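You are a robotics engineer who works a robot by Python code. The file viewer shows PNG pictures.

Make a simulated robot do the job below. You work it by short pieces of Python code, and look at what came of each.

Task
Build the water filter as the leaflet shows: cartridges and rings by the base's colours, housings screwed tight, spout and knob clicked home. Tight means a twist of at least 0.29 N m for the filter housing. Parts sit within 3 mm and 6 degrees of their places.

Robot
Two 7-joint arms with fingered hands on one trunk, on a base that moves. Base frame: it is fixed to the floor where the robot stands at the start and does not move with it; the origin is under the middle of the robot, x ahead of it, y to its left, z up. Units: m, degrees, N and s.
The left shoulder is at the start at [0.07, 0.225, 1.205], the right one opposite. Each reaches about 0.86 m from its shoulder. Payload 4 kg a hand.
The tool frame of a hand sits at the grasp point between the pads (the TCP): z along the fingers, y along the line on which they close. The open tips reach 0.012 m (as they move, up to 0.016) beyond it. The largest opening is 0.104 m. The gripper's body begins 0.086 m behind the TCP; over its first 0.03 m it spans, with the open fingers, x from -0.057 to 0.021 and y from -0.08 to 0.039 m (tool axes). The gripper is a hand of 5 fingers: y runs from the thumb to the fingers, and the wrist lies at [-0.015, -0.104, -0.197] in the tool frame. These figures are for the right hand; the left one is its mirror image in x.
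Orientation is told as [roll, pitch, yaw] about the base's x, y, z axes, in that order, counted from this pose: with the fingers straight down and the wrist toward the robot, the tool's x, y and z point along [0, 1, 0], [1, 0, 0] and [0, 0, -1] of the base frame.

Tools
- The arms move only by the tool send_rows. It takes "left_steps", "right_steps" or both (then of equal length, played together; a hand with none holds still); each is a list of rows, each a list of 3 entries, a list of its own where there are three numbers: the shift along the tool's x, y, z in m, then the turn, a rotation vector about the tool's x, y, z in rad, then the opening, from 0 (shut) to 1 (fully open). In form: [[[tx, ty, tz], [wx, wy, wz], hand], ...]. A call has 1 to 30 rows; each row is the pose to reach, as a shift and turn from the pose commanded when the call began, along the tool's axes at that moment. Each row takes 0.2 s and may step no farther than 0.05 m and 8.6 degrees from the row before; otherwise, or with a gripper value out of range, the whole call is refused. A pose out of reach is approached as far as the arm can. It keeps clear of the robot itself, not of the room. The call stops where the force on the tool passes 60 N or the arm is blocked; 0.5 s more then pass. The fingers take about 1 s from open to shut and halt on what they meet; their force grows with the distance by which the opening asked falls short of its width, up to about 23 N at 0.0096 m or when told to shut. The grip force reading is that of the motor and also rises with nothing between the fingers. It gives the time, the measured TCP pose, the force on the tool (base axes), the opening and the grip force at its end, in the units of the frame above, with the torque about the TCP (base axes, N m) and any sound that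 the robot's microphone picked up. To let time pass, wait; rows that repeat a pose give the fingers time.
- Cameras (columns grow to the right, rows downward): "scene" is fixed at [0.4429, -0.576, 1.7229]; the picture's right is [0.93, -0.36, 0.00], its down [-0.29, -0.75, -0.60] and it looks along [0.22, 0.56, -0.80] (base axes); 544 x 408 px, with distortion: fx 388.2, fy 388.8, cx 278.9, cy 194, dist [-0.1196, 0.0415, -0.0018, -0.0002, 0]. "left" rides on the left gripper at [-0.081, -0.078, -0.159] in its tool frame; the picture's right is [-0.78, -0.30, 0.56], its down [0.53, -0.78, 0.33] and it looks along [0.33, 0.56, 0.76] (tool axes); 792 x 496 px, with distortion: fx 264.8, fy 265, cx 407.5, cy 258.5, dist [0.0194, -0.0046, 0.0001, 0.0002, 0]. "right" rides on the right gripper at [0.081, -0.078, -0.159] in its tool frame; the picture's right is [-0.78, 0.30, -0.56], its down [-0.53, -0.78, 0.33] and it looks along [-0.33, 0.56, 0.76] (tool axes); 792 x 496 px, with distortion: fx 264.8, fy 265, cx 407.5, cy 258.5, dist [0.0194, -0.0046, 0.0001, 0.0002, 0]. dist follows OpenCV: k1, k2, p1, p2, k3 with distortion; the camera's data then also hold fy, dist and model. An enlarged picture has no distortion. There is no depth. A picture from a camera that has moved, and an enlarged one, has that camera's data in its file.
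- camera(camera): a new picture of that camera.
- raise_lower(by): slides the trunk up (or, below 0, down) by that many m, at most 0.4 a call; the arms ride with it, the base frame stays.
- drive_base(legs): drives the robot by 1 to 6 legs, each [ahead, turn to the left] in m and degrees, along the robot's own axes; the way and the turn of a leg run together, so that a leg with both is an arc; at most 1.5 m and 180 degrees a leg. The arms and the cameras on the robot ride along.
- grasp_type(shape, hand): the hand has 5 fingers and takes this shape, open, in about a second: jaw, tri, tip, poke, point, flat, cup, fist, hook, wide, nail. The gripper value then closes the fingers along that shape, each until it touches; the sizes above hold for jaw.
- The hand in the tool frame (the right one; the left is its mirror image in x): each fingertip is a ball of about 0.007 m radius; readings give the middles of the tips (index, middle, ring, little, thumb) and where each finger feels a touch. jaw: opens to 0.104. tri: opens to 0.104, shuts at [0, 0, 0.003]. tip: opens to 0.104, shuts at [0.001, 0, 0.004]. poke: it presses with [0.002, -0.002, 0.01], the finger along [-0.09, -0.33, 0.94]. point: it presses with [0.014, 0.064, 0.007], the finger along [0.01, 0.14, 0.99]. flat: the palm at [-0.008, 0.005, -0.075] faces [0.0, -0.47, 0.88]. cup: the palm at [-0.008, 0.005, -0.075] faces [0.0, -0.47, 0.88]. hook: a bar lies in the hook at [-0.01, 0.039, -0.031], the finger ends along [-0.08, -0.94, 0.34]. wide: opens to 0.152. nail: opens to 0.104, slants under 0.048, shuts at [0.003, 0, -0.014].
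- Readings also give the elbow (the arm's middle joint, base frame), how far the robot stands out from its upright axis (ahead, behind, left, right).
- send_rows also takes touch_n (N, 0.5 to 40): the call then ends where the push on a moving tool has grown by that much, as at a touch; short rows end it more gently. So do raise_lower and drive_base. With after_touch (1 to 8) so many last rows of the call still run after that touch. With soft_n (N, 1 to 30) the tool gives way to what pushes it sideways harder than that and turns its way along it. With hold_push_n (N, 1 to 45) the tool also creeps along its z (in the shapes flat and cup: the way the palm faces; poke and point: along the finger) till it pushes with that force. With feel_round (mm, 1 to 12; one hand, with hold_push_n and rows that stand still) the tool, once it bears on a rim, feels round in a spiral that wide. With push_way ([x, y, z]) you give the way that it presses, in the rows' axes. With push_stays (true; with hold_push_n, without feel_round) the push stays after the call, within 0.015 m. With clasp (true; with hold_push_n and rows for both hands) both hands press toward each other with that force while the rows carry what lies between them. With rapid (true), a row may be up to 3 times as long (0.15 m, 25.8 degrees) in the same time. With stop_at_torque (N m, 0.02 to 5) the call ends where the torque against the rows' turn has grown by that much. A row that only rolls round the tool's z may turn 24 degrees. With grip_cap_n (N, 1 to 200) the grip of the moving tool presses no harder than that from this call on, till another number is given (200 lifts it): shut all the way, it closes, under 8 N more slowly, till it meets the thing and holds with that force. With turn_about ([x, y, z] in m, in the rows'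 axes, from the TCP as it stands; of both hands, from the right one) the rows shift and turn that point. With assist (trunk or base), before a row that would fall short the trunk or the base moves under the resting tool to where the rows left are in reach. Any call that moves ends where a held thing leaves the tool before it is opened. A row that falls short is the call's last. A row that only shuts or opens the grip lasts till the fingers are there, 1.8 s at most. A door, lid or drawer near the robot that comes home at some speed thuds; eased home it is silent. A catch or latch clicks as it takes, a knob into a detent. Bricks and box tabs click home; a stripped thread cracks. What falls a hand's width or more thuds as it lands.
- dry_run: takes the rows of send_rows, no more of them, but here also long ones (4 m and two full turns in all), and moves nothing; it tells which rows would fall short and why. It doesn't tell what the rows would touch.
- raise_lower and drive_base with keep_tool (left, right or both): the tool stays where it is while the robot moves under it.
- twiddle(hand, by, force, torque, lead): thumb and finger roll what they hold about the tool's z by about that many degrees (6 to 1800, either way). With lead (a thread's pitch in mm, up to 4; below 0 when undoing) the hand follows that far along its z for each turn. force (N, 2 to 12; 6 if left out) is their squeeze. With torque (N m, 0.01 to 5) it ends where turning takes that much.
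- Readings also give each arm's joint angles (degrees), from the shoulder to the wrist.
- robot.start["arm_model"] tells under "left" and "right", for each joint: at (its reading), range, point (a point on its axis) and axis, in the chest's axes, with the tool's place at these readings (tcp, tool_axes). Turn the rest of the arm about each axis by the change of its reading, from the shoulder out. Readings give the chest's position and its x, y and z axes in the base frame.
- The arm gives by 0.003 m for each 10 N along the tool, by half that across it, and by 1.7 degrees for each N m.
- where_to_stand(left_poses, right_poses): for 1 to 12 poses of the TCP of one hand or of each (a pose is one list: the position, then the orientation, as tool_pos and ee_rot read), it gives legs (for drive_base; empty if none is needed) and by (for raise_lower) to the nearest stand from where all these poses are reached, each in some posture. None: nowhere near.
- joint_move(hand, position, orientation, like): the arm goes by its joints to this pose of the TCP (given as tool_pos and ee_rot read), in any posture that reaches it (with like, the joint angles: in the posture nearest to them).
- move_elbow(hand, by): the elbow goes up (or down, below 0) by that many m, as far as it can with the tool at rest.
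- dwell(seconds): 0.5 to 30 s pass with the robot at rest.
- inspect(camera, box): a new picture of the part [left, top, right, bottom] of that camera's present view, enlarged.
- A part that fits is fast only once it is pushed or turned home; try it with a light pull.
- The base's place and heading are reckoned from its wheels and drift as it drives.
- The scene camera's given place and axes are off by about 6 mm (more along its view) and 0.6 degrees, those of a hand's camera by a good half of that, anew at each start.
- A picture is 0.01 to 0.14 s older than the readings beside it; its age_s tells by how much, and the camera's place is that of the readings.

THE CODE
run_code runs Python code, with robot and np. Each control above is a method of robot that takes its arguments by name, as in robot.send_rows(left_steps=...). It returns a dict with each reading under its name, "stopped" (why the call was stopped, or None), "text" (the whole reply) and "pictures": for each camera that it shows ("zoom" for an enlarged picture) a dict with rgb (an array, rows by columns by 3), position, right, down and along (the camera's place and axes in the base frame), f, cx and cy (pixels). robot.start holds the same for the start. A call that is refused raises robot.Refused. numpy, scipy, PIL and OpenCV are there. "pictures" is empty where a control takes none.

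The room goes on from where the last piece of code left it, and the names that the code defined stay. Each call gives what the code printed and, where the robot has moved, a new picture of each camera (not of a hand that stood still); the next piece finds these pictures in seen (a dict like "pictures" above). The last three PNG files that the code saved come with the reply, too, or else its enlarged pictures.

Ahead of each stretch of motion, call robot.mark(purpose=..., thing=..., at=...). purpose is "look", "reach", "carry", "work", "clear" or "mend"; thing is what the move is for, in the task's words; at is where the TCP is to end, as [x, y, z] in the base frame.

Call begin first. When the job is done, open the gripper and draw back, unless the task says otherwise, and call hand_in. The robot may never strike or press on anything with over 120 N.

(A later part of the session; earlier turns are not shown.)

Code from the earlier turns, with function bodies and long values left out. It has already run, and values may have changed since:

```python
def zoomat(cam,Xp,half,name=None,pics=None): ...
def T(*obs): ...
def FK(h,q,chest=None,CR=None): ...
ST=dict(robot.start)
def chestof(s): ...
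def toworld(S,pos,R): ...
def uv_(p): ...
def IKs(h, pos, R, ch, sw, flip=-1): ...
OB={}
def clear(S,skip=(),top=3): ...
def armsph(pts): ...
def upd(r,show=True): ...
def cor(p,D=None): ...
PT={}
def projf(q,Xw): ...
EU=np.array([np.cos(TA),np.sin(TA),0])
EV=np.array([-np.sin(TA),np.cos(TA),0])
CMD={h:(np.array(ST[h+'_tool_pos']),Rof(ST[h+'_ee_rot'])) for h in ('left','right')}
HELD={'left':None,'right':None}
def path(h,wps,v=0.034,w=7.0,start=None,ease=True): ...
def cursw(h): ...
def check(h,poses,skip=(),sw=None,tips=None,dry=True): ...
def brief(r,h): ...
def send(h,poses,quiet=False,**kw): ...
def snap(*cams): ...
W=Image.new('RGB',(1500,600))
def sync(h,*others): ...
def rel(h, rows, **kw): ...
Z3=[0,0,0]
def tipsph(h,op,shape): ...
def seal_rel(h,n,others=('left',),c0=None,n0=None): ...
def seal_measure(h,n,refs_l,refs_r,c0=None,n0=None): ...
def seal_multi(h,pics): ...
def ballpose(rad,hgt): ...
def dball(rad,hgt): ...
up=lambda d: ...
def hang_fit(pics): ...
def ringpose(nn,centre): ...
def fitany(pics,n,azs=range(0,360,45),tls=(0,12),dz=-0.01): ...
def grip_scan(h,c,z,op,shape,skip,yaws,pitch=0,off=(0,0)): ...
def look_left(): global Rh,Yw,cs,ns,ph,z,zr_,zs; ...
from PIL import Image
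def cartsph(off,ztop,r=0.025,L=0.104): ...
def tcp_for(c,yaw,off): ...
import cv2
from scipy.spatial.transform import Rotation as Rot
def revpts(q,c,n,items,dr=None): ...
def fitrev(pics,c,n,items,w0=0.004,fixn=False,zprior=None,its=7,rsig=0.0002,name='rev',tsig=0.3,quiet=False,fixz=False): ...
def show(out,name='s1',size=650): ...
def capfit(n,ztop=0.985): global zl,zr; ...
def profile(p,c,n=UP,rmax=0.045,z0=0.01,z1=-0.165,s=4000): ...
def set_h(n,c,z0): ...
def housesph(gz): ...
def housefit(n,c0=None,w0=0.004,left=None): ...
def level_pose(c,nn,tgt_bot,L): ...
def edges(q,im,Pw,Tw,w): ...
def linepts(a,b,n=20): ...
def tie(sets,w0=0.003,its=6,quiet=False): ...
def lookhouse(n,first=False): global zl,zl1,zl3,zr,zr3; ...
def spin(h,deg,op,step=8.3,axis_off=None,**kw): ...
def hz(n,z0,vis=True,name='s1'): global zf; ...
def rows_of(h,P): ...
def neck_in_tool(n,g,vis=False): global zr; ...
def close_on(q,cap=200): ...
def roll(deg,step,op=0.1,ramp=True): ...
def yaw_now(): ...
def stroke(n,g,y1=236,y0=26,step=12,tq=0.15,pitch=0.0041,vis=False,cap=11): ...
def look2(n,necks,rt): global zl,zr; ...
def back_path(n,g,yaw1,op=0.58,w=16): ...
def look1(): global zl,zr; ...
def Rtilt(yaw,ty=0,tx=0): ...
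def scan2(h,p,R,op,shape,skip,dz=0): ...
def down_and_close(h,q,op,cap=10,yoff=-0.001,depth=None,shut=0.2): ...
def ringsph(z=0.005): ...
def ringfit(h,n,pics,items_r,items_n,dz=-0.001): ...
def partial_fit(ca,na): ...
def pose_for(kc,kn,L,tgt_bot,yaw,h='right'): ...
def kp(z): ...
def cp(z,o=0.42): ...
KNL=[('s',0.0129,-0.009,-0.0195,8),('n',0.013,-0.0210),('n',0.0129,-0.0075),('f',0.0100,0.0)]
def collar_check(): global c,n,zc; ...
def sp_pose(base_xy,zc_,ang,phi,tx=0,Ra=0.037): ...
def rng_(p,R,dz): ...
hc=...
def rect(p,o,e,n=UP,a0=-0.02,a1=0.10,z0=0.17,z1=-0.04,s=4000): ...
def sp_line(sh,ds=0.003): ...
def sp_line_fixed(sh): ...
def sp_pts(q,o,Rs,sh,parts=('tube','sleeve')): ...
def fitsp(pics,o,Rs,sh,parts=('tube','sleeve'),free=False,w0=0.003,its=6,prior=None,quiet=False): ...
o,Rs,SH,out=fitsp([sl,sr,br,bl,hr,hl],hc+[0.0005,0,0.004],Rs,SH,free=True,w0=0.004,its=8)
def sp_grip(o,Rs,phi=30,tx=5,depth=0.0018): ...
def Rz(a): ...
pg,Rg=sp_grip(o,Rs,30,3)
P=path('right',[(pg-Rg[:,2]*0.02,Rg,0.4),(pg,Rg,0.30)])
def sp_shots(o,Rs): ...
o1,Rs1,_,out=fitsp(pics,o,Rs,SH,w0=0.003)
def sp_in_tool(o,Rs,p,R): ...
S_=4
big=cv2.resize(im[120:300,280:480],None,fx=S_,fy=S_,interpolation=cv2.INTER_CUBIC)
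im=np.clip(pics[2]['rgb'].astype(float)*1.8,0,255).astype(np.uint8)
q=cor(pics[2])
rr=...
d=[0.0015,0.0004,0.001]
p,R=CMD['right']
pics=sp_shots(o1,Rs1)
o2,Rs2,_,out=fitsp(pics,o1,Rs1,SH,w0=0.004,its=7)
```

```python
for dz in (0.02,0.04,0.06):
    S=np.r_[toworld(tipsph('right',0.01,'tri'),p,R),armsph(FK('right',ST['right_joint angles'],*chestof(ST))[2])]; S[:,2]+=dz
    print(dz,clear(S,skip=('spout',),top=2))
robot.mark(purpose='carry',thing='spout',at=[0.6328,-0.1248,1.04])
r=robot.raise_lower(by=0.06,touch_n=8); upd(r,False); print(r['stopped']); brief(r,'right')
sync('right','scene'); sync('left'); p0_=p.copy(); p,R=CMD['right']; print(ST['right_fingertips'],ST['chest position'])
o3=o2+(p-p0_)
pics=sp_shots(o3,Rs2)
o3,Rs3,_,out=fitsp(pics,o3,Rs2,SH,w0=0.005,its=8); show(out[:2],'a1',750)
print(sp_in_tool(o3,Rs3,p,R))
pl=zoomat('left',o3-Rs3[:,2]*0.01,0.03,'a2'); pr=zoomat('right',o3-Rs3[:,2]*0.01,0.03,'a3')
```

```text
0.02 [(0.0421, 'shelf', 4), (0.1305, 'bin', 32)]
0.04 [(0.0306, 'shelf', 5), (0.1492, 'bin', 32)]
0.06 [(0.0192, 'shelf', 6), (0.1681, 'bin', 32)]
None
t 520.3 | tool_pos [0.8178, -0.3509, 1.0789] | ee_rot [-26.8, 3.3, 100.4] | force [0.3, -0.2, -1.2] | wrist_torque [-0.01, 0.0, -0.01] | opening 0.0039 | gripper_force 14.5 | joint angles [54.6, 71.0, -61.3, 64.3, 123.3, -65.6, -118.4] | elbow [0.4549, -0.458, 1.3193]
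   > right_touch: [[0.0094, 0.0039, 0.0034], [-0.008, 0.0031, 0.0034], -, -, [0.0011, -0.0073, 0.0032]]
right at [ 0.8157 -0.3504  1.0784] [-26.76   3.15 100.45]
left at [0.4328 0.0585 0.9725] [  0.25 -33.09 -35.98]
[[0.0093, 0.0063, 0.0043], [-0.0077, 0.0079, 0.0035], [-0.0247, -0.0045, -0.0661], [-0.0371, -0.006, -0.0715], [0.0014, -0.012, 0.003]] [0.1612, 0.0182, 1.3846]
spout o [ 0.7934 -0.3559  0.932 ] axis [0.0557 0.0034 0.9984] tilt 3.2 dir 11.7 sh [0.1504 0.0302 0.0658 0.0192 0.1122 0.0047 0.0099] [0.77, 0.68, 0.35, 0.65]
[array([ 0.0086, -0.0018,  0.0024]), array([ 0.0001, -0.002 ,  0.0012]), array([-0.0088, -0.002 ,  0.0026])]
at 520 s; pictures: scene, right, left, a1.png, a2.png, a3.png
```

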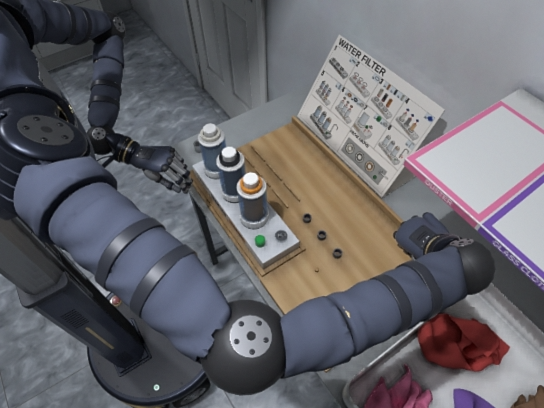

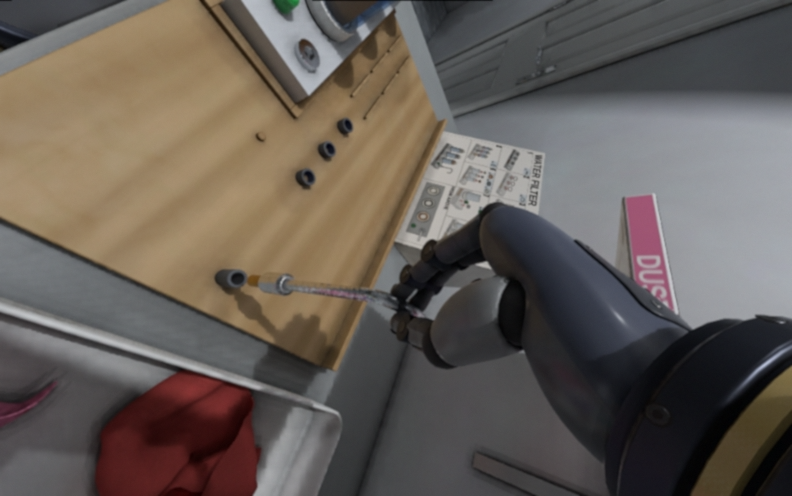

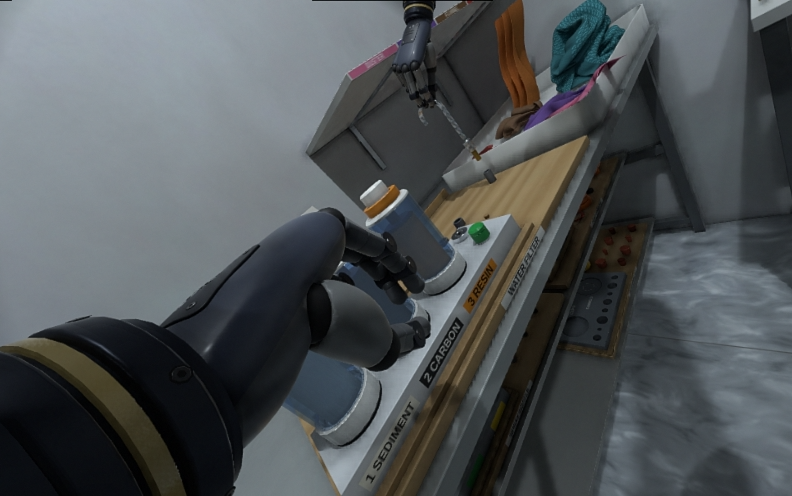

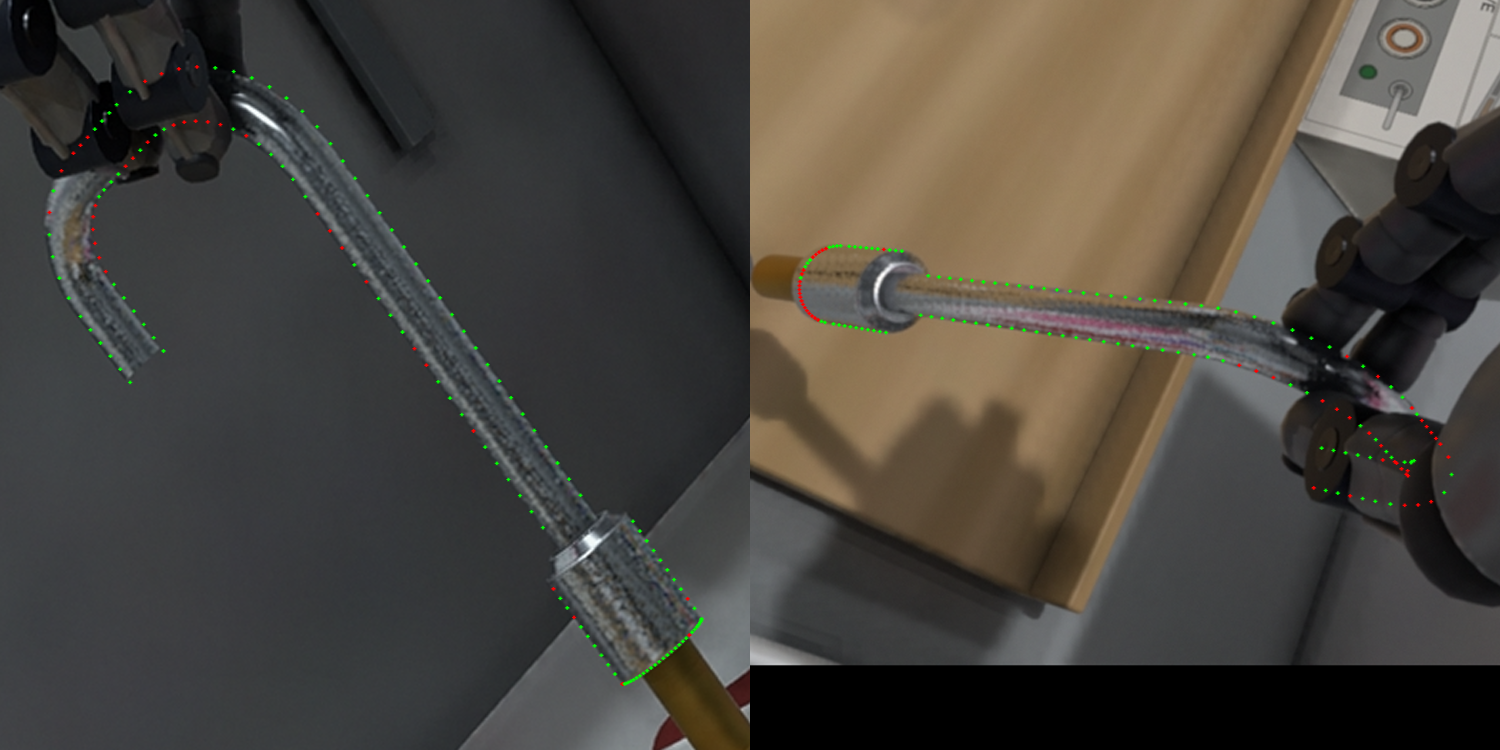

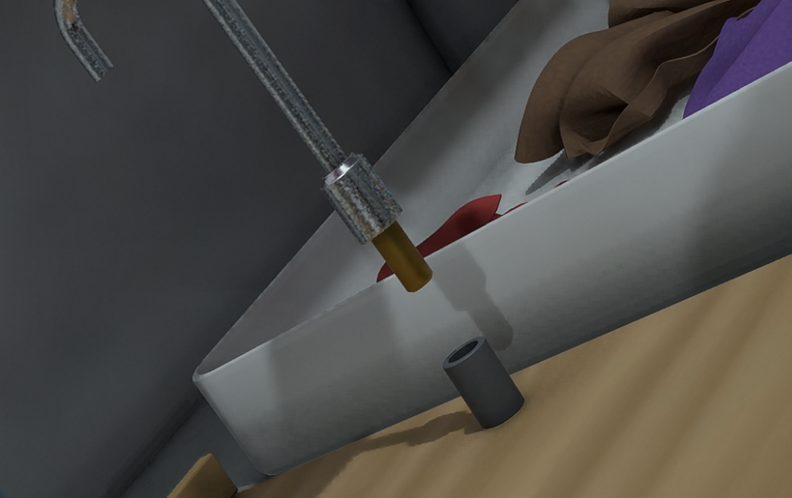

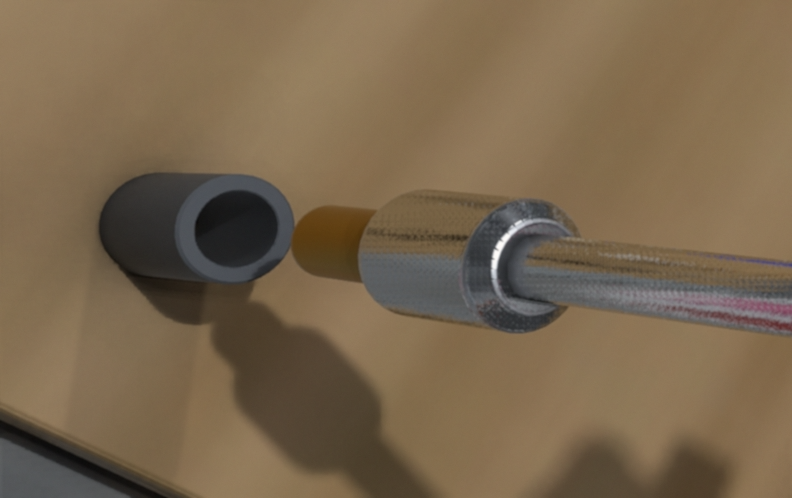

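```python
PL=[('s',0.006,-0.006,-0.022,10),('n',0.006,-0.025),('n',0.0099,0.0),('s',0.0099,0.003,0.024,8)]
cpl,npl,out=fitrev([pl,pr],o3,Rs3[:,2],PL,w0=0.002,fixn=True,name='plug',rsig=0.0004); show(out,'a1',600)
Image.fromarray(np.hstack([profile(x,o3,Rs3[:,2],rmax=0.02,z0=0.035,z1=-0.035,s=10000) for x in (pl,pr)])).save('a2.png')
zoomat('left',np.r_[PT['hole'][:2],0.90],0.03,'a3')
so,sR=R.T@(o3-p),R.T@Rs3
def sp_tool(o,Rs): Rn=Rs@sR.T; return np.array(o)-Rn@so,Rn
L,_=sp_line_fixed(SH); pts=np.r_[o3+np.outer(L[:,0],Rs3[:,0])+np.outer(L[:,1],Rs3[:,2]),o3+np.outer(np.arange(-0.02,0.03,0.005),Rs3[:,2])]
HELD['right']=np.c_[(pts-p)@R,np.r_[np.full(len(L),0.005),[0.006]*4,[0.01]*6]]
OB.pop('spout'); OB['holder']=[('c',hc,0.0105,0.8413,0.871)]
Rt=Rz(-77)
wp=[sp_tool([0.765,-0.315,0.945],Rz(2)),sp_tool([0.695,-0.205,0.95],Rz(-38)),sp_tool([0.640,-0.125,0.94],Rz(-71)),sp_tool(np.r_[PT['hole'][:2],0.890+0.026+0.008],Rt)]
P=path('right',wp,v=0.026,w=6)
check('right',P,skip=('table',),sw=-85)
```

```text
plug c [ 0.7934 -0.3559  0.9294] n [0.0557 0.0034 0.9984] tilt 3.2 inl [np.float64(0.73), np.float64(0.73)] dr [[-0.18, -1.29, 0.12, -0.02], [-0.0, 0.65, 0.12, 0.15]]
17 rows; clearance: [('held', 'collar', 0.008, 16, 54), ('held', 'base', 0.0179, 16, 54), ('hand', 'shelf', 0.022, 0, 6), ('held', 'knob', 0.0343, 16, 54), ('held', 'holder', 0.0366, 0, 54), ('held', 'bin', 0.0641, 0, 58)]
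end q [  66.   49.  -91.  131.   27. -106.   69.]
dry: every row is in reach
right fingertips at the last pose, as now bent (base frame): [[0.641, -0.118, 1.064], [0.645, -0.132, 1.073], [0.634, -0.114, 1.143], [0.634, -0.122, 1.153], [0.624, -0.128, 1.071]]
at 520 s; pictures: scene, a1.png, a2.png, a3.png
```

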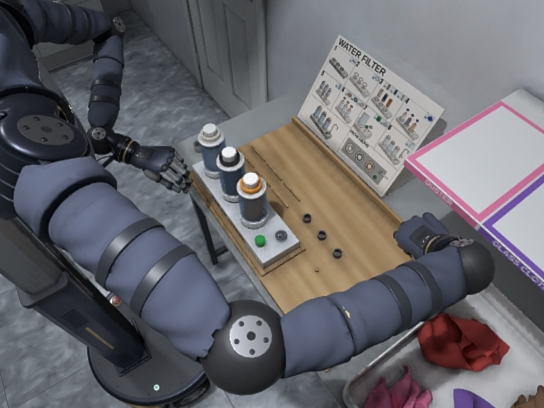

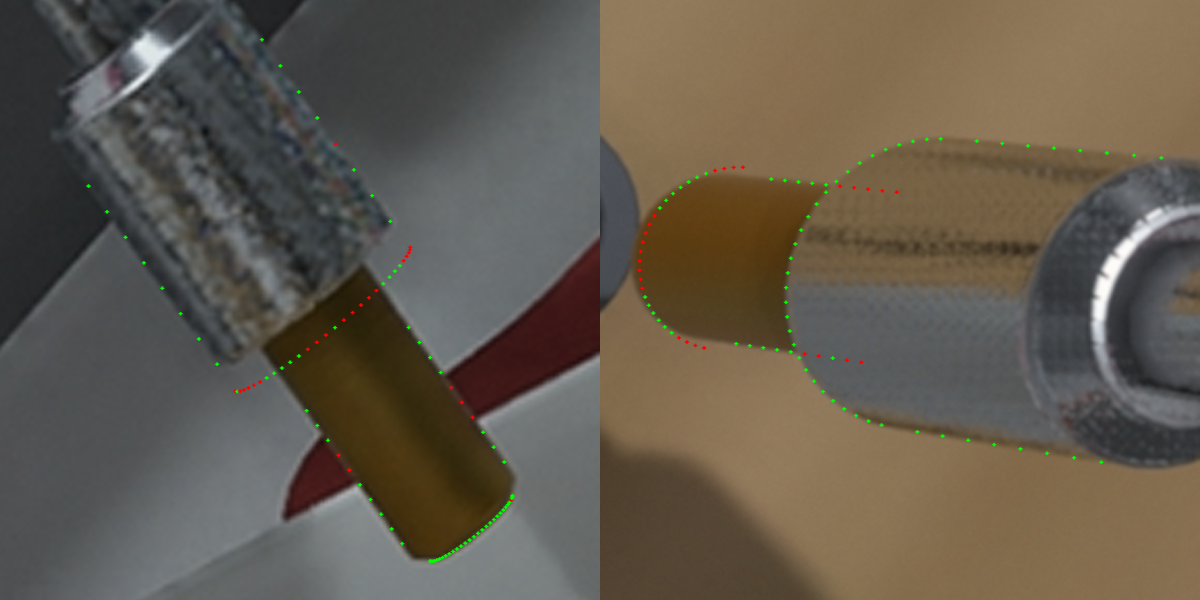

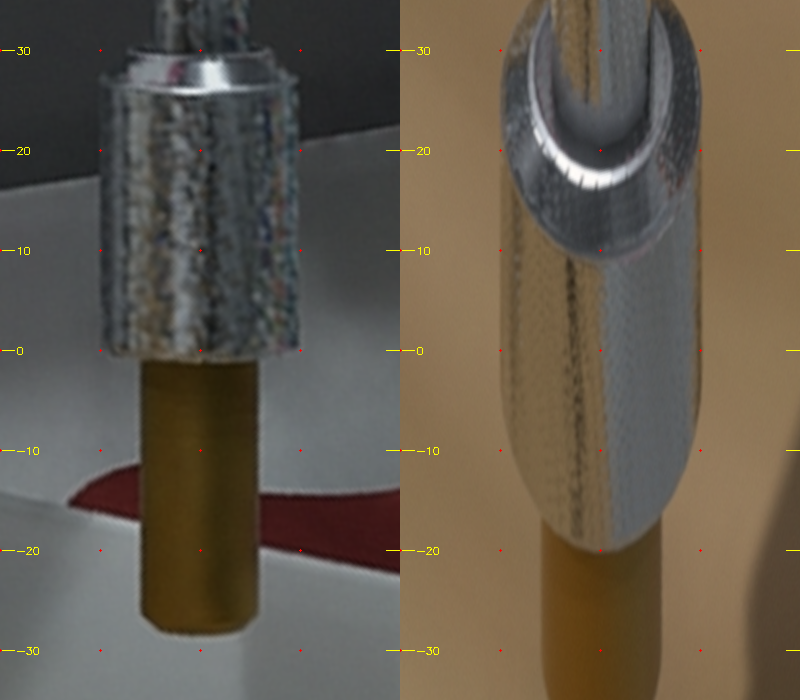

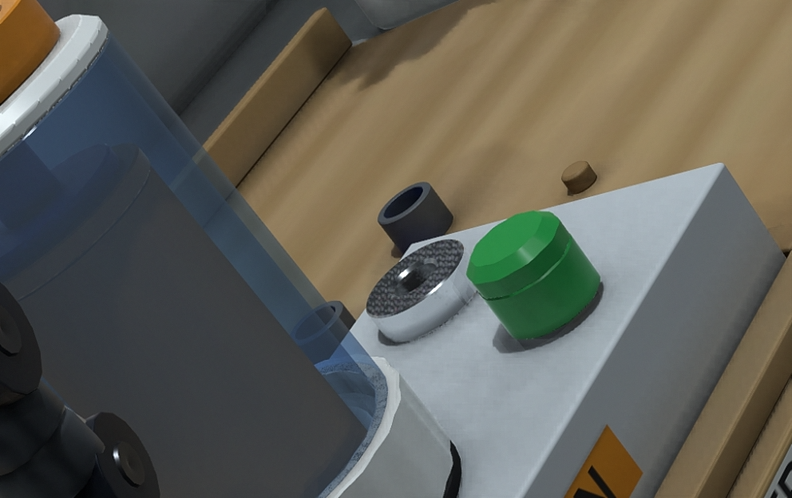

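```python
PLUG=[0.006,0.0272]
wp[-1]=sp_tool(np.r_[PT['hole'][:2],0.890+0.0275+0.008],Rt)
P=path('right',wp,v=0.026,w=6)
r=send('right',P)
sync('right','left','scene'); p,R=CMD['right']; print(ST['right_fingertips'],r.get('right_touch'))
o4,Rs4=p+R@so,R@sR
Xh=np.r_[PT['hole'][:2],0.905]
sl=zoomat('left',o4+Rs4[:,2]*0.06,0.11,'a1'); pl=zoomat('left',Xh,0.03,'a2'); pr=zoomat('right',Xh,0.035,'a3')
```

```text
t 524.1 | tool_pos [0.6347, -0.1249, 1.0728] | ee_rot [-30.2, 3.7, 11.6] | force [-0.1, 0.1, -0.8] | wrist_torque [-0.02, 0.0, 0.0] | opening 0.0 | gripper_force 15.3 | joint angles [45.8, 46.8, -69.4, 130.4, 16.4, -111.6, 54.8] | elbow [0.5027, -0.3641, 1.2237]
   > right_touch: [[0.0079, 0.0041, -0.014], -, -, -, -]
   > right joints allow a turn about the tool's z of: [10.0, -250.0]
   cmd [ 0.6345 -0.1251  1.0729] [-29.94   3.53  11.54]
right at [ 0.6345 -0.1258  1.0723] [-30.31   3.67  11.59]
[[0.0082, 0.003, 0.0045], [-0.0093, 0.0004, 0.0022], [-0.0247, -0.0045, -0.0661], [-0.0371, -0.006, -0.0715], [0.0013, -0.0025, 0.0012]] [[0.0079, 0.0041, -0.014], None, None, None, None]
at 524 s; pictures: scene, right, a1.png, a2.png, a3.png
```

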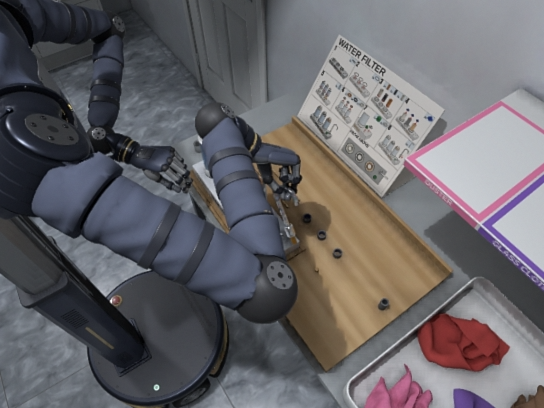

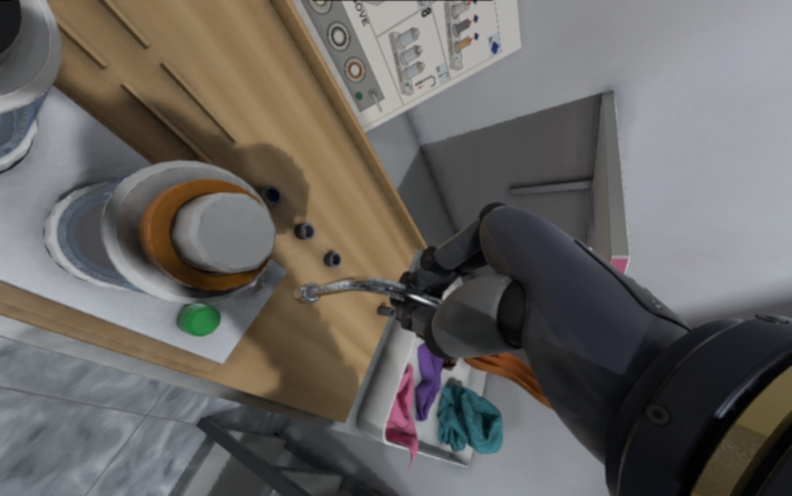

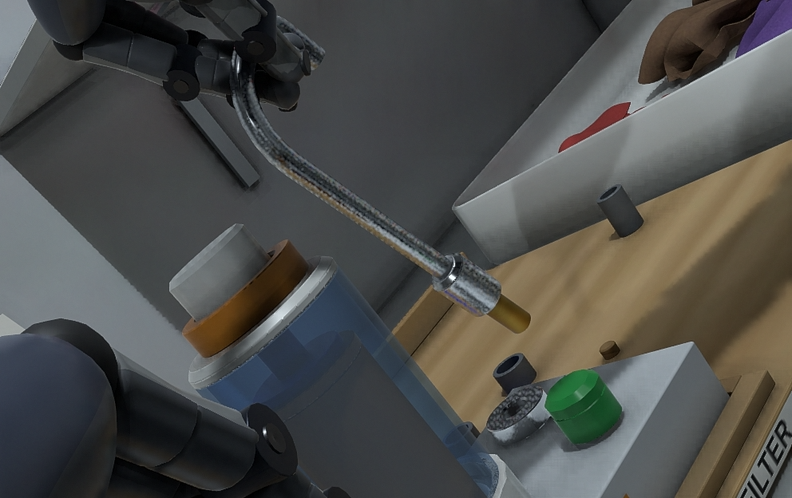

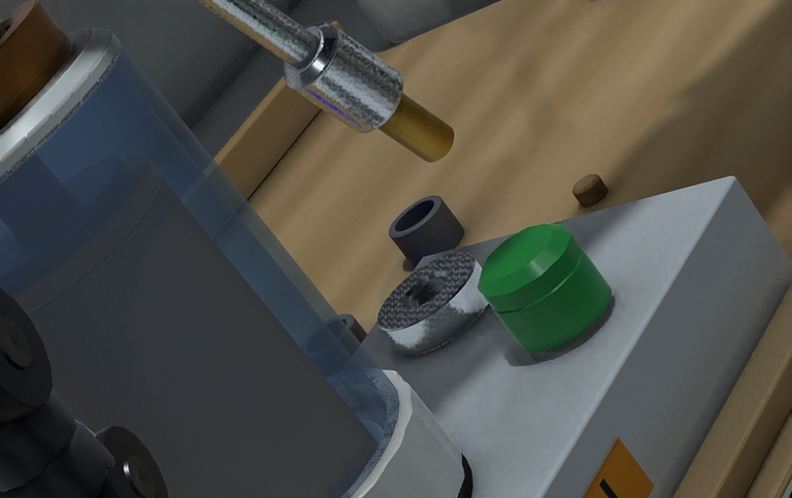

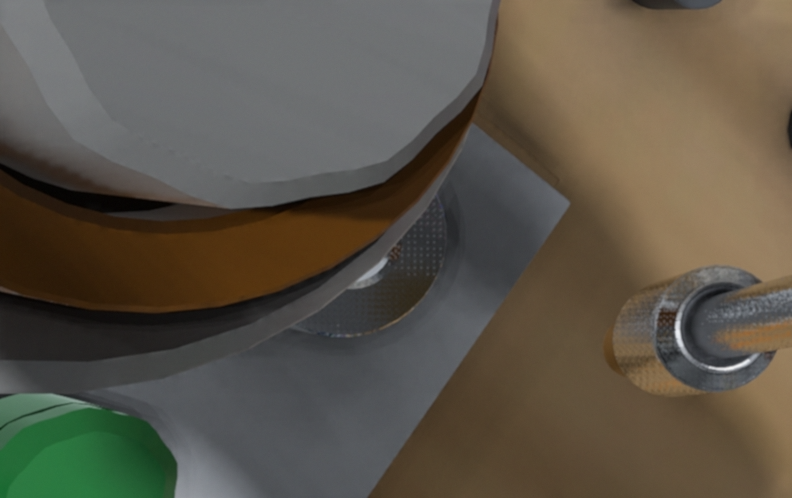

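```python
snap('left','right','scene')
tl=zoomat('left',np.array([0.632,-0.135,1.02]),0.10,'a1'); tr=zoomat('right',np.array([0.632,-0.135,1.03]),0.06,'a2'); ts=zoomat('scene',np.array([0.632,-0.15,1.0]),0.10,'a3')
print(ST['t'])
```

```text
524.1
at 524 s; pictures: a1.png, a2.png, a3.png
```

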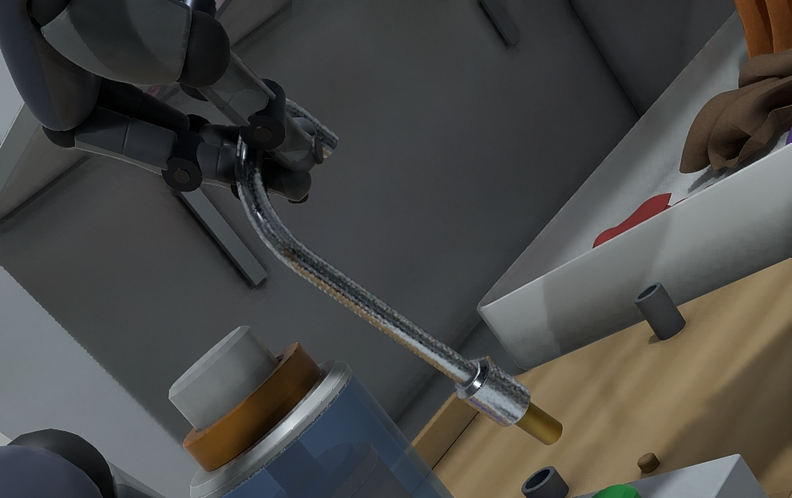

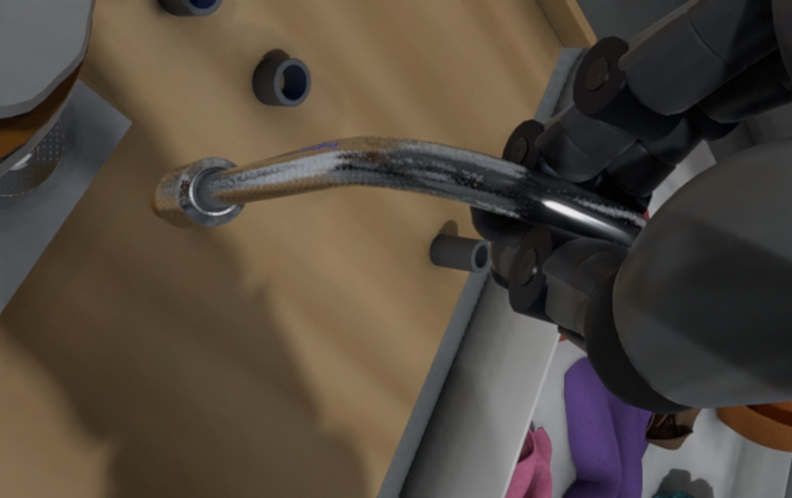

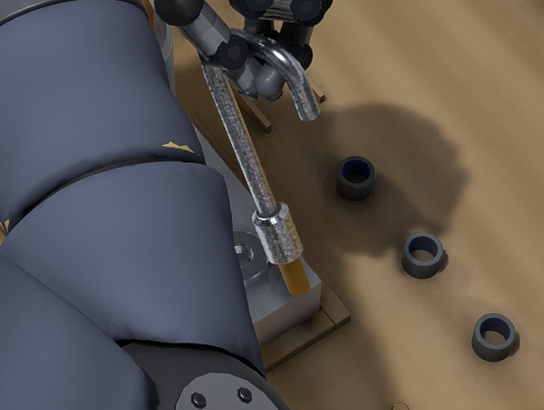

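```python
A_=T((tl,550,435),(ts,299,291)); B_=T((tl,478,378),(tr,211,191),(ts,269,213)); C_=T((tl,333,150),(ts,312,115))
print(A_,B_,C_)
gp=lambda x: np.array(x[0] if isinstance(x,tuple) else x)
A_,B_,C_=gp(A_),gp(B_),gp(C_)
from scipy.spatial.transform import Rotation as Rot
M=np.array([[0,0,-0.0272],[0,0,0.030],[0.0658,0,0.1122]]); W=np.array([A_,B_,C_])
rr,_=Rot.align_vectors(W-W.mean(0),M-M.mean(0)); Rs4=rr.as_matrix(); o4=W.mean(0)-Rs4@M.mean(0)
ALL=('tube','sleeve','plug')
o4,Rs4,_,out=fitsp([tl,tr,ts],o4,Rs4,SH,parts=[ALL,('tube','sleeve'),ALL],w0=0.004,its=7); show(out,'a1',600)
def sp_report(o,Rs):
    p,R=CMD['right']; L,_=sp_line_fixed(SH); C=(o+np.outer(L[:,0],Rs[:,0])+np.outer(L[:,1],Rs[:,2])-p)@R
    print('tip',(o-Rs[:,2]*PLUG[1]).round(4),'axis uv',np.round([Rs[:,2]@EU,Rs[:,2]@EV],3),'plane normal',Rs[:,1].round(3))
    print('tube in tool',[(L[i].round(3).tolist(),C[i].round(4).tolist()) for i in range(len(L)-33,len(L),3)])
sp_report(o4,Rs4)
```

```text
Traceback (most recent call last):
  File "code278", line 1, in <module>
    A_=T((tl,550,435),(ts,299,291)); B_=T((tl,478,378),(tr,211,191),(ts,269,213)); C_=T((tl,333,150),(ts,312,115))
  File "code15", line 2, in T
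    def T(*obs): return tri([(cor(p),u,v) for p,u,v in obs])
                        ~~~^^^^^^^^^^^^^^^^^^^^^^^^^^^^^^^^^
  File "code6", line 26, in tri
    o,r=ray(p,u,v);M=np.eye(3)-np.outer(r,r);A+=M;b+=M@o;rs.append((o,M))
        ~~~^^^^^^^
TypeError: 'numpy.ndarray' object is not callable
at 524 s; pictures: none, as the robot has not moved
```

```python
import linecache,re
src=''.join(linecache.getlines('code6')); m=re.search(r'def ray\(.*?(?=\ndef |\Z)',src,re.S); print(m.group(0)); exec(m.group(0))
A_=T((tl,550,435),(ts,299,291)); B_=T((tl,478,378),(tr,211,191),(ts,269,213)); C_=T((tl,333,150),(ts,312,115))
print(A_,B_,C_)
gp=lambda x: np.array(x[0] if isinstance(x,tuple) else x)
A_,B_,C_=gp(A_),gp(B_),gp(C_)
M_=np.array([[0,0,-0.0272],[0,0,0.030],[0.0658,0,0.1122]]); W_=np.array([A_,B_,C_])
rr,_=Rot.align_vectors(W_-W_.mean(0),M_-M_.mean(0)); Rs4=rr.as_matrix(); o4=W_.mean(0)-Rs4@M_.mean(0)
ALL=('tube','sleeve','plug')
o4,Rs4,_,out=fitsp([tl,tr,ts],o4,Rs4,SH,parts=[ALL,('tube','sleeve'),ALL],w0=0.004,its=7); show(out,'a1',600)
def sp_report(o,Rs):
    p,R=CMD['right']; L,_=sp_line_fixed(SH); C=(o+np.outer(L[:,0],Rs[:,0])+np.outer(L[:,1],Rs[:,2])-p)@R
    print('tip',(o-Rs[:,2]*PLUG[1]).round(4),'axis uv',np.round([Rs[:,2]@EU,Rs[:,2]@EV],3),'plane normal',Rs[:,1].round(3))
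    print('tube in tool',[(L[i].round(3).tolist(),C[i].round(4).tolist()) for i in range(len(L)-33,len(L),3)])
sp_report(o4,Rs4)
```

```text
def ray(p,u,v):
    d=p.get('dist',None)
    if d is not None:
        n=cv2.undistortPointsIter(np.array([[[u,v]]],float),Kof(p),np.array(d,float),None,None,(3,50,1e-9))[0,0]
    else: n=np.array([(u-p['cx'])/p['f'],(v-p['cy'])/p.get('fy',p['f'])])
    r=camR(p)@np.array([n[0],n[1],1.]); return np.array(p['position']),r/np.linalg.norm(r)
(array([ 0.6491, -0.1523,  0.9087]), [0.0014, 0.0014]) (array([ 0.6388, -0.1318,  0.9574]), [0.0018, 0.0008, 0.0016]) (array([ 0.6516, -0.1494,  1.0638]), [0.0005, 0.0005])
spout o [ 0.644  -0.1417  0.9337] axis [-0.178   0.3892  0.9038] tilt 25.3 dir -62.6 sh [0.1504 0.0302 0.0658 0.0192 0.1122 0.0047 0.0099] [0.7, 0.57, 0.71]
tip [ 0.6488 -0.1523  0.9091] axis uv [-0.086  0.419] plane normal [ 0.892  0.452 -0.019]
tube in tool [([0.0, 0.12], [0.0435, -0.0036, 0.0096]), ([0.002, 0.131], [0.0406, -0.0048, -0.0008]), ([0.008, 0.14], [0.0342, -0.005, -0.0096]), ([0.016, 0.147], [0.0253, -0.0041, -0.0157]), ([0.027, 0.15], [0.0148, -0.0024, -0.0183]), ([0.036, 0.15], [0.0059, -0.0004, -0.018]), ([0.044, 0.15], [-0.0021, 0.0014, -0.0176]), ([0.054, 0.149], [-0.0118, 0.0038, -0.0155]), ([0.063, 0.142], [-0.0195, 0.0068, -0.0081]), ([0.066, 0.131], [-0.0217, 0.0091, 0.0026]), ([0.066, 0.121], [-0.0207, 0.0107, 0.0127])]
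at 524 s; pictures: a1.png
```

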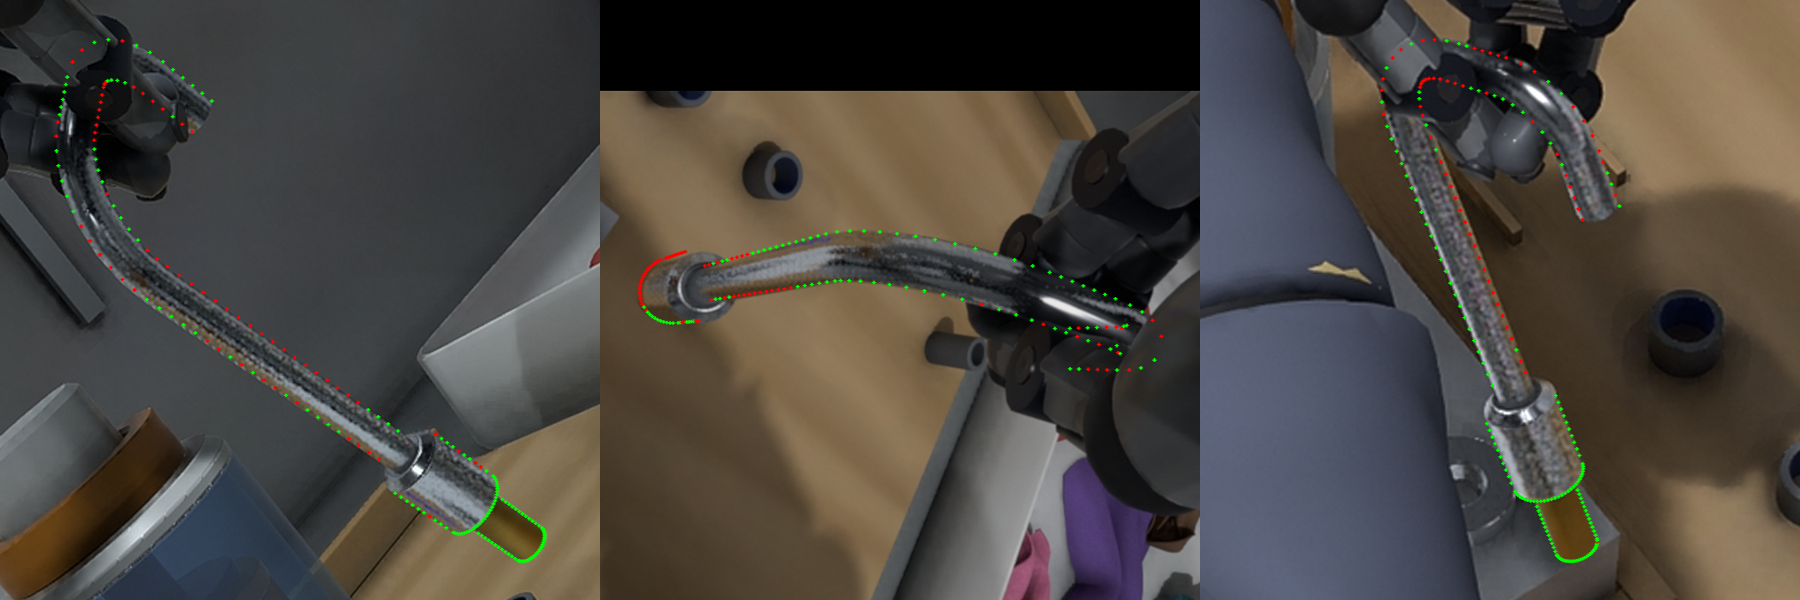

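```python
p,R=CMD['right']; hpt=np.array([0.005,0,-0.018]); hp=p+R@hpt; print(hp,uv_(hp),uv_(PT['hole']))
HELD['right']=None
def about(R0_,R1_,w0_,w1_,n,pt=hpt):
    dr=Rot.from_matrix(R1_@R0_.T).as_rotvec(); out=[]
    for s in (1-np.cos(np.linspace(0,np.pi,n+1)[1:]))/2:
        Rk=Rot.from_rotvec(dr*s).as_matrix()@R0_; out.append((w0_+(w1_-w0_)*s-Rk@pt,Rk,0.0))
    return out
Rn=Rtilt(-8,-8,3)
P=about(R,Rn,hp,hp,12)
check('right',P,skip=('table',),sw=cursw('right'))
for yaw in (-30,-15,-8,10,45):
    for ty in (-8,0):
        Rk=Rtilt(yaw,ty,3); print(yaw,ty,[IKs('right',w_-Rk@hpt,Rk,chestof(ST),cursw('right')).round(0).tolist() for w_ in (hp,np.r_[PT['hole'][:2]+[0.008,-0.035],1.04])])
```

```text
[ 0.6326 -0.1125  1.0853] [ 0.5911 -0.2519  1.0853] [ 0.5881 -0.2497  0.88  ]
12 rows; clearance: [('hand', 'H3', 0.0738, 11, 32), ('hand', 'H2', 0.1286, 0, 15), ('hand', 'otherarm', 0.1452, 0, 0), ('hand', 'knob', 0.1603, 10, 32), ('arm', 'H3', 0.1794, 0, 14), ('arm', 'H2', 0.203, 0, 14)]
end q [  41.   52.  -60.  132.   26. -105.   80.]
dry: every row is in reach
right fingertips at the last pose, as now bent (base frame): [[0.636, -0.112, 1.065], [0.631, -0.128, 1.07], [0.629, -0.135, 1.139], [0.626, -0.146, 1.146], [0.629, -0.118, 1.069]]
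-30 -8 [[48.0, 47.0, -66.0, 127.0, 32.0, -118.0, 103.0], [37.0, 51.0, -61.0, 125.0, 24.0, -110.0, 98.0]]
-30 0 [[43.0, 51.0, -63.0, 131.0, 28.0, -111.0, 105.0], [30.0, 54.0, -55.0, 128.0, 21.0, -102.0, 100.0]]
-15 -8 [[44.0, 50.0, -63.0, 131.0, 27.0, -109.0, 87.0], [30.0, 54.0, -55.0, 128.0, 20.0, -100.0, 83.0]]
-15 0 [[37.0, 54.0, -56.0, 133.0, 26.0, -101.0, 89.0], [22.0, 57.0, -47.0, 130.0, 20.0, -91.0, 84.0]]
-8 -8 [[41.0, 52.0, -60.0, 132.0, 26.0, -105.0, 80.0], [27.0, 55.0, -52.0, 129.0, 19.0, -95.0, 75.0]]
-8 0 [[34.0, 56.0, -53.0, 134.0, 27.0, -96.0, 82.0], [17.0, 58.0, -42.0, 130.0, 20.0, -86.0, 76.0]]
10 -8 [[33.0, 57.0, -51.0, 134.0, 27.0, -92.0, 61.0], [17.0, 58.0, -40.0, 130.0, 21.0, -82.0, 56.0]]
10 0 [[25.0, 59.0, -42.0, 134.0, 31.0, -83.0, 61.0], [8.0, 59.0, -30.0, 129.0, 27.0, -74.0, 54.0]]
45 -8 [[19.0, 61.0, -33.0, 131.0, 43.0, -70.0, 19.0], [4.0, 59.0, -22.0, 126.0, 42.0, -62.0, 10.0]]
45 0 [[16.0, 61.0, -28.0, 127.0, 54.0, -66.0, 15.0], [3.0, 60.0, -19.0, 122.0, 53.0, -60.0, 5.0]]
at 524 s; pictures: scene
```

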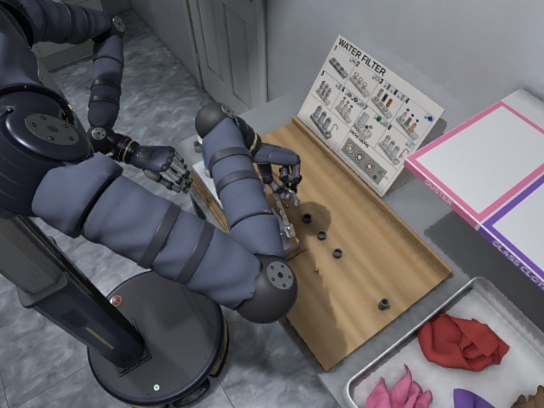

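```python
robot.mark(purpose='mend',thing='spout',at=P[-1][0].tolist())
r=send('right',P)
sync('right','left','scene'); p,R=CMD['right']; print(ST['right_fingertips'],r.get('right_touch'))
tl=zoomat('left',np.array([0.632,-0.125,0.99]),0.11,'a1'); tr=zoomat('right',np.array([0.632,-0.125,1.0]),0.075,'a2'); ts=zoomat('scene',np.array([0.632,-0.14,0.99]),0.10,'a3')
```

```text
t 526.7 | tool_pos [0.6338, -0.1181, 1.0706] | ee_rot [-7.6, 3.1, -8.5] | force [0.1, -0.6, -1.1] | wrist_torque [-0.02, -0.01, 0.01] | opening 0.0 | gripper_force 15.1 | joint angles [37.4, 50.9, -55.4, 131.6, 24.9, -105.6, 77.6] | elbow [0.4779, -0.3925, 1.2181]
   > right_touch: [[0.008, 0.0034, -0.0144], -, -, -, -]
   > right joints allow a turn about the tool's z of: [70.0, -260.0]
   cmd [ 0.6307 -0.1197  1.0682] [-8.01  2.97 -8.42]
right at [ 0.6325 -0.1176  1.0707] [-7.64  3.09 -8.55]
[[0.0082, 0.003, 0.0045], [-0.0085, -0.0003, 0.0028], [-0.0247, -0.0045, -0.0661], [-0.0371, -0.006, -0.0715], [0.0013, -0.0025, 0.0012]] [[0.008, 0.0034, -0.0144], None, None, None, None]
at 527 s; pictures: scene, right, a1.png, a2.png, a3.png
```

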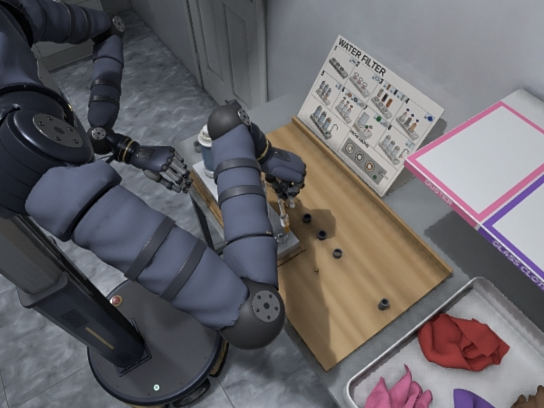

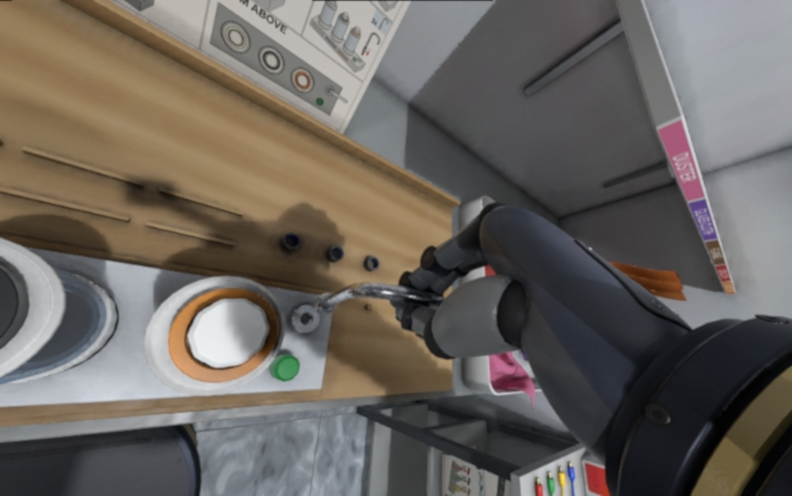

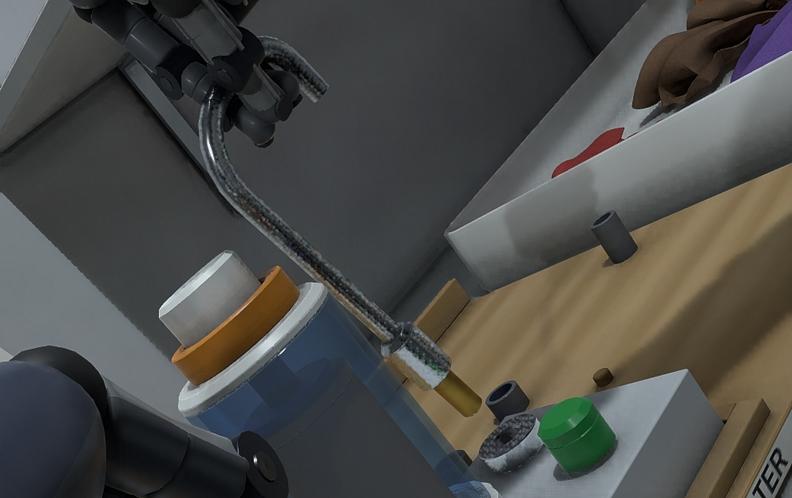

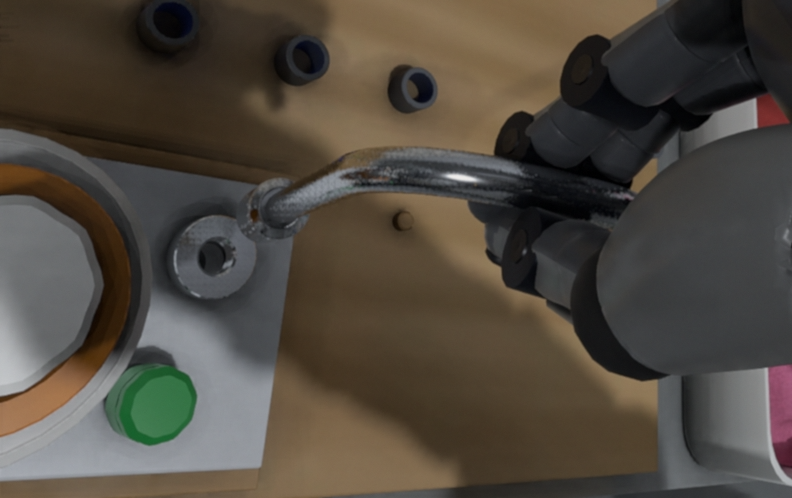

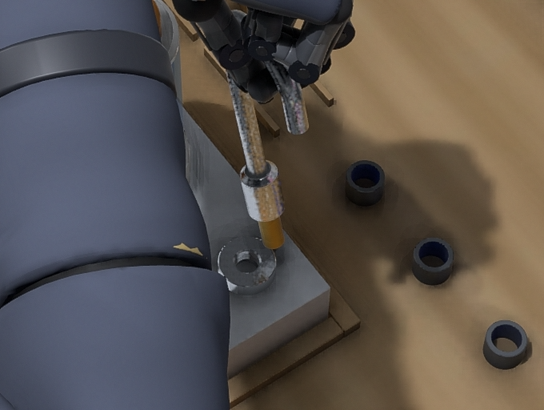

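```python
def sp_init(A_,B_,C_):
    W_=np.array([A_,B_,C_]); rr,_=Rot.align_vectors(W_-W_.mean(0),M_-M_.mean(0)); Rs=rr.as_matrix(); return W_.mean(0)-Rs@M_.mean(0),Rs
CC=np.r_[PT['hole'][:2],0.890]; KC=np.array([0.5752,-0.1081,0.9022])
def tie_all(cams=('left','right','scene'),w0=0.003):
    Z={}; outs=[]
    for cam in cams:
        z=zoomat(cam,np.array([0.612,-0.115,0.905]),0.04); Z[cam]=z
        if cam=='left': objs=[(KC,KNL),(CC,[('n',0.016,-0.0096),('n',0.0158,-0.0006),('f',0.0156,-0.0003)])]
        elif cam=='right': objs=[(KC,[('a',0.0100,0.0),('f',0.0128,-0.003)]),(CC,[('f',0.0159,-0.0006),('n',0.016,-0.0096),('f',0.0066,-0.0092),('n',0.007,-0.0008)])]
        else: objs=[(CC,[('f',0.0159,-0.0006),('n',0.016,-0.0096),('f',0.0066,-0.0092),('n',0.007,-0.0008)])]
        outs+=tie([(z,objs)],w0=w0)
    return Z,outs
Z,outs=tie_all(); show(outs,'a2',550)
A_=gp(T((tl,471,405),(ts,273,244))); B_=gp(T((tl,398,337),(tr,272,209),(ts,259,173))); C_=gp(T((tl,321,94),(ts,298,129)))
o5,Rs5=sp_init(A_,B_,C_)
o5,Rs5,_,out=fitsp([tl,tr,ts,Z['left'],Z['scene']],o5,Rs5,SH,parts=[ALL,('tube',),ALL,('sleeve','plug'),('sleeve','plug')],w0=0.003,its=7); show(out[:3],'a1',600)
sp_report(o5,Rs5); print(CC)
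```

```text
tie [-0.5  -0.   -0.79  1.21  1.4  -0.47] [0.76, 0.38]
tie [-0.18 -0.34 -0.45 -0.74  0.59 -1.39] [0.26, 0.42]
tie [-0.18 -0.1  -0.08 -0.61  1.04  0.41] [0.72]
spout o [ 0.6416 -0.1075  0.9312] axis [-0.0792  0.2078  0.975 ] tilt 12.9 dir -82.7 sh [0.1504 0.0302 0.0658 0.0192 0.1122 0.0047 0.0099] [0.81, 0.61, 0.68, 0.98, 0.89]
tip [ 0.6437 -0.1132  0.9047] axis uv [-0.03  0.22] plane normal [0.989 0.139 0.051]
tube in tool [([0.0, 0.12], [0.0373, -0.0044, 0.0177]), ([0.002, 0.131], [0.0361, -0.0056, 0.007]), ([0.008, 0.14], [0.0313, -0.0057, -0.0028]), ([0.016, 0.147], [0.0235, -0.0046, -0.0103]), ([0.027, 0.15], [0.0137, -0.0025, -0.0145]), ([0.036, 0.15], [0.0049, -0.0002, -0.0157]), ([0.044, 0.15], [-0.003, 0.0019, -0.0166]), ([0.054, 0.149], [-0.0128, 0.0047, -0.0162]), ([0.063, 0.142], [-0.0215, 0.0081, -0.0101]), ([0.066, 0.131], [-0.0253, 0.0106, 0.0001]), ([0.066, 0.121], [-0.0259, 0.0123, 0.0102])]
[ 0.6292 -0.111   0.89  ]
at 527 s; pictures: a2.png, a1.png
```

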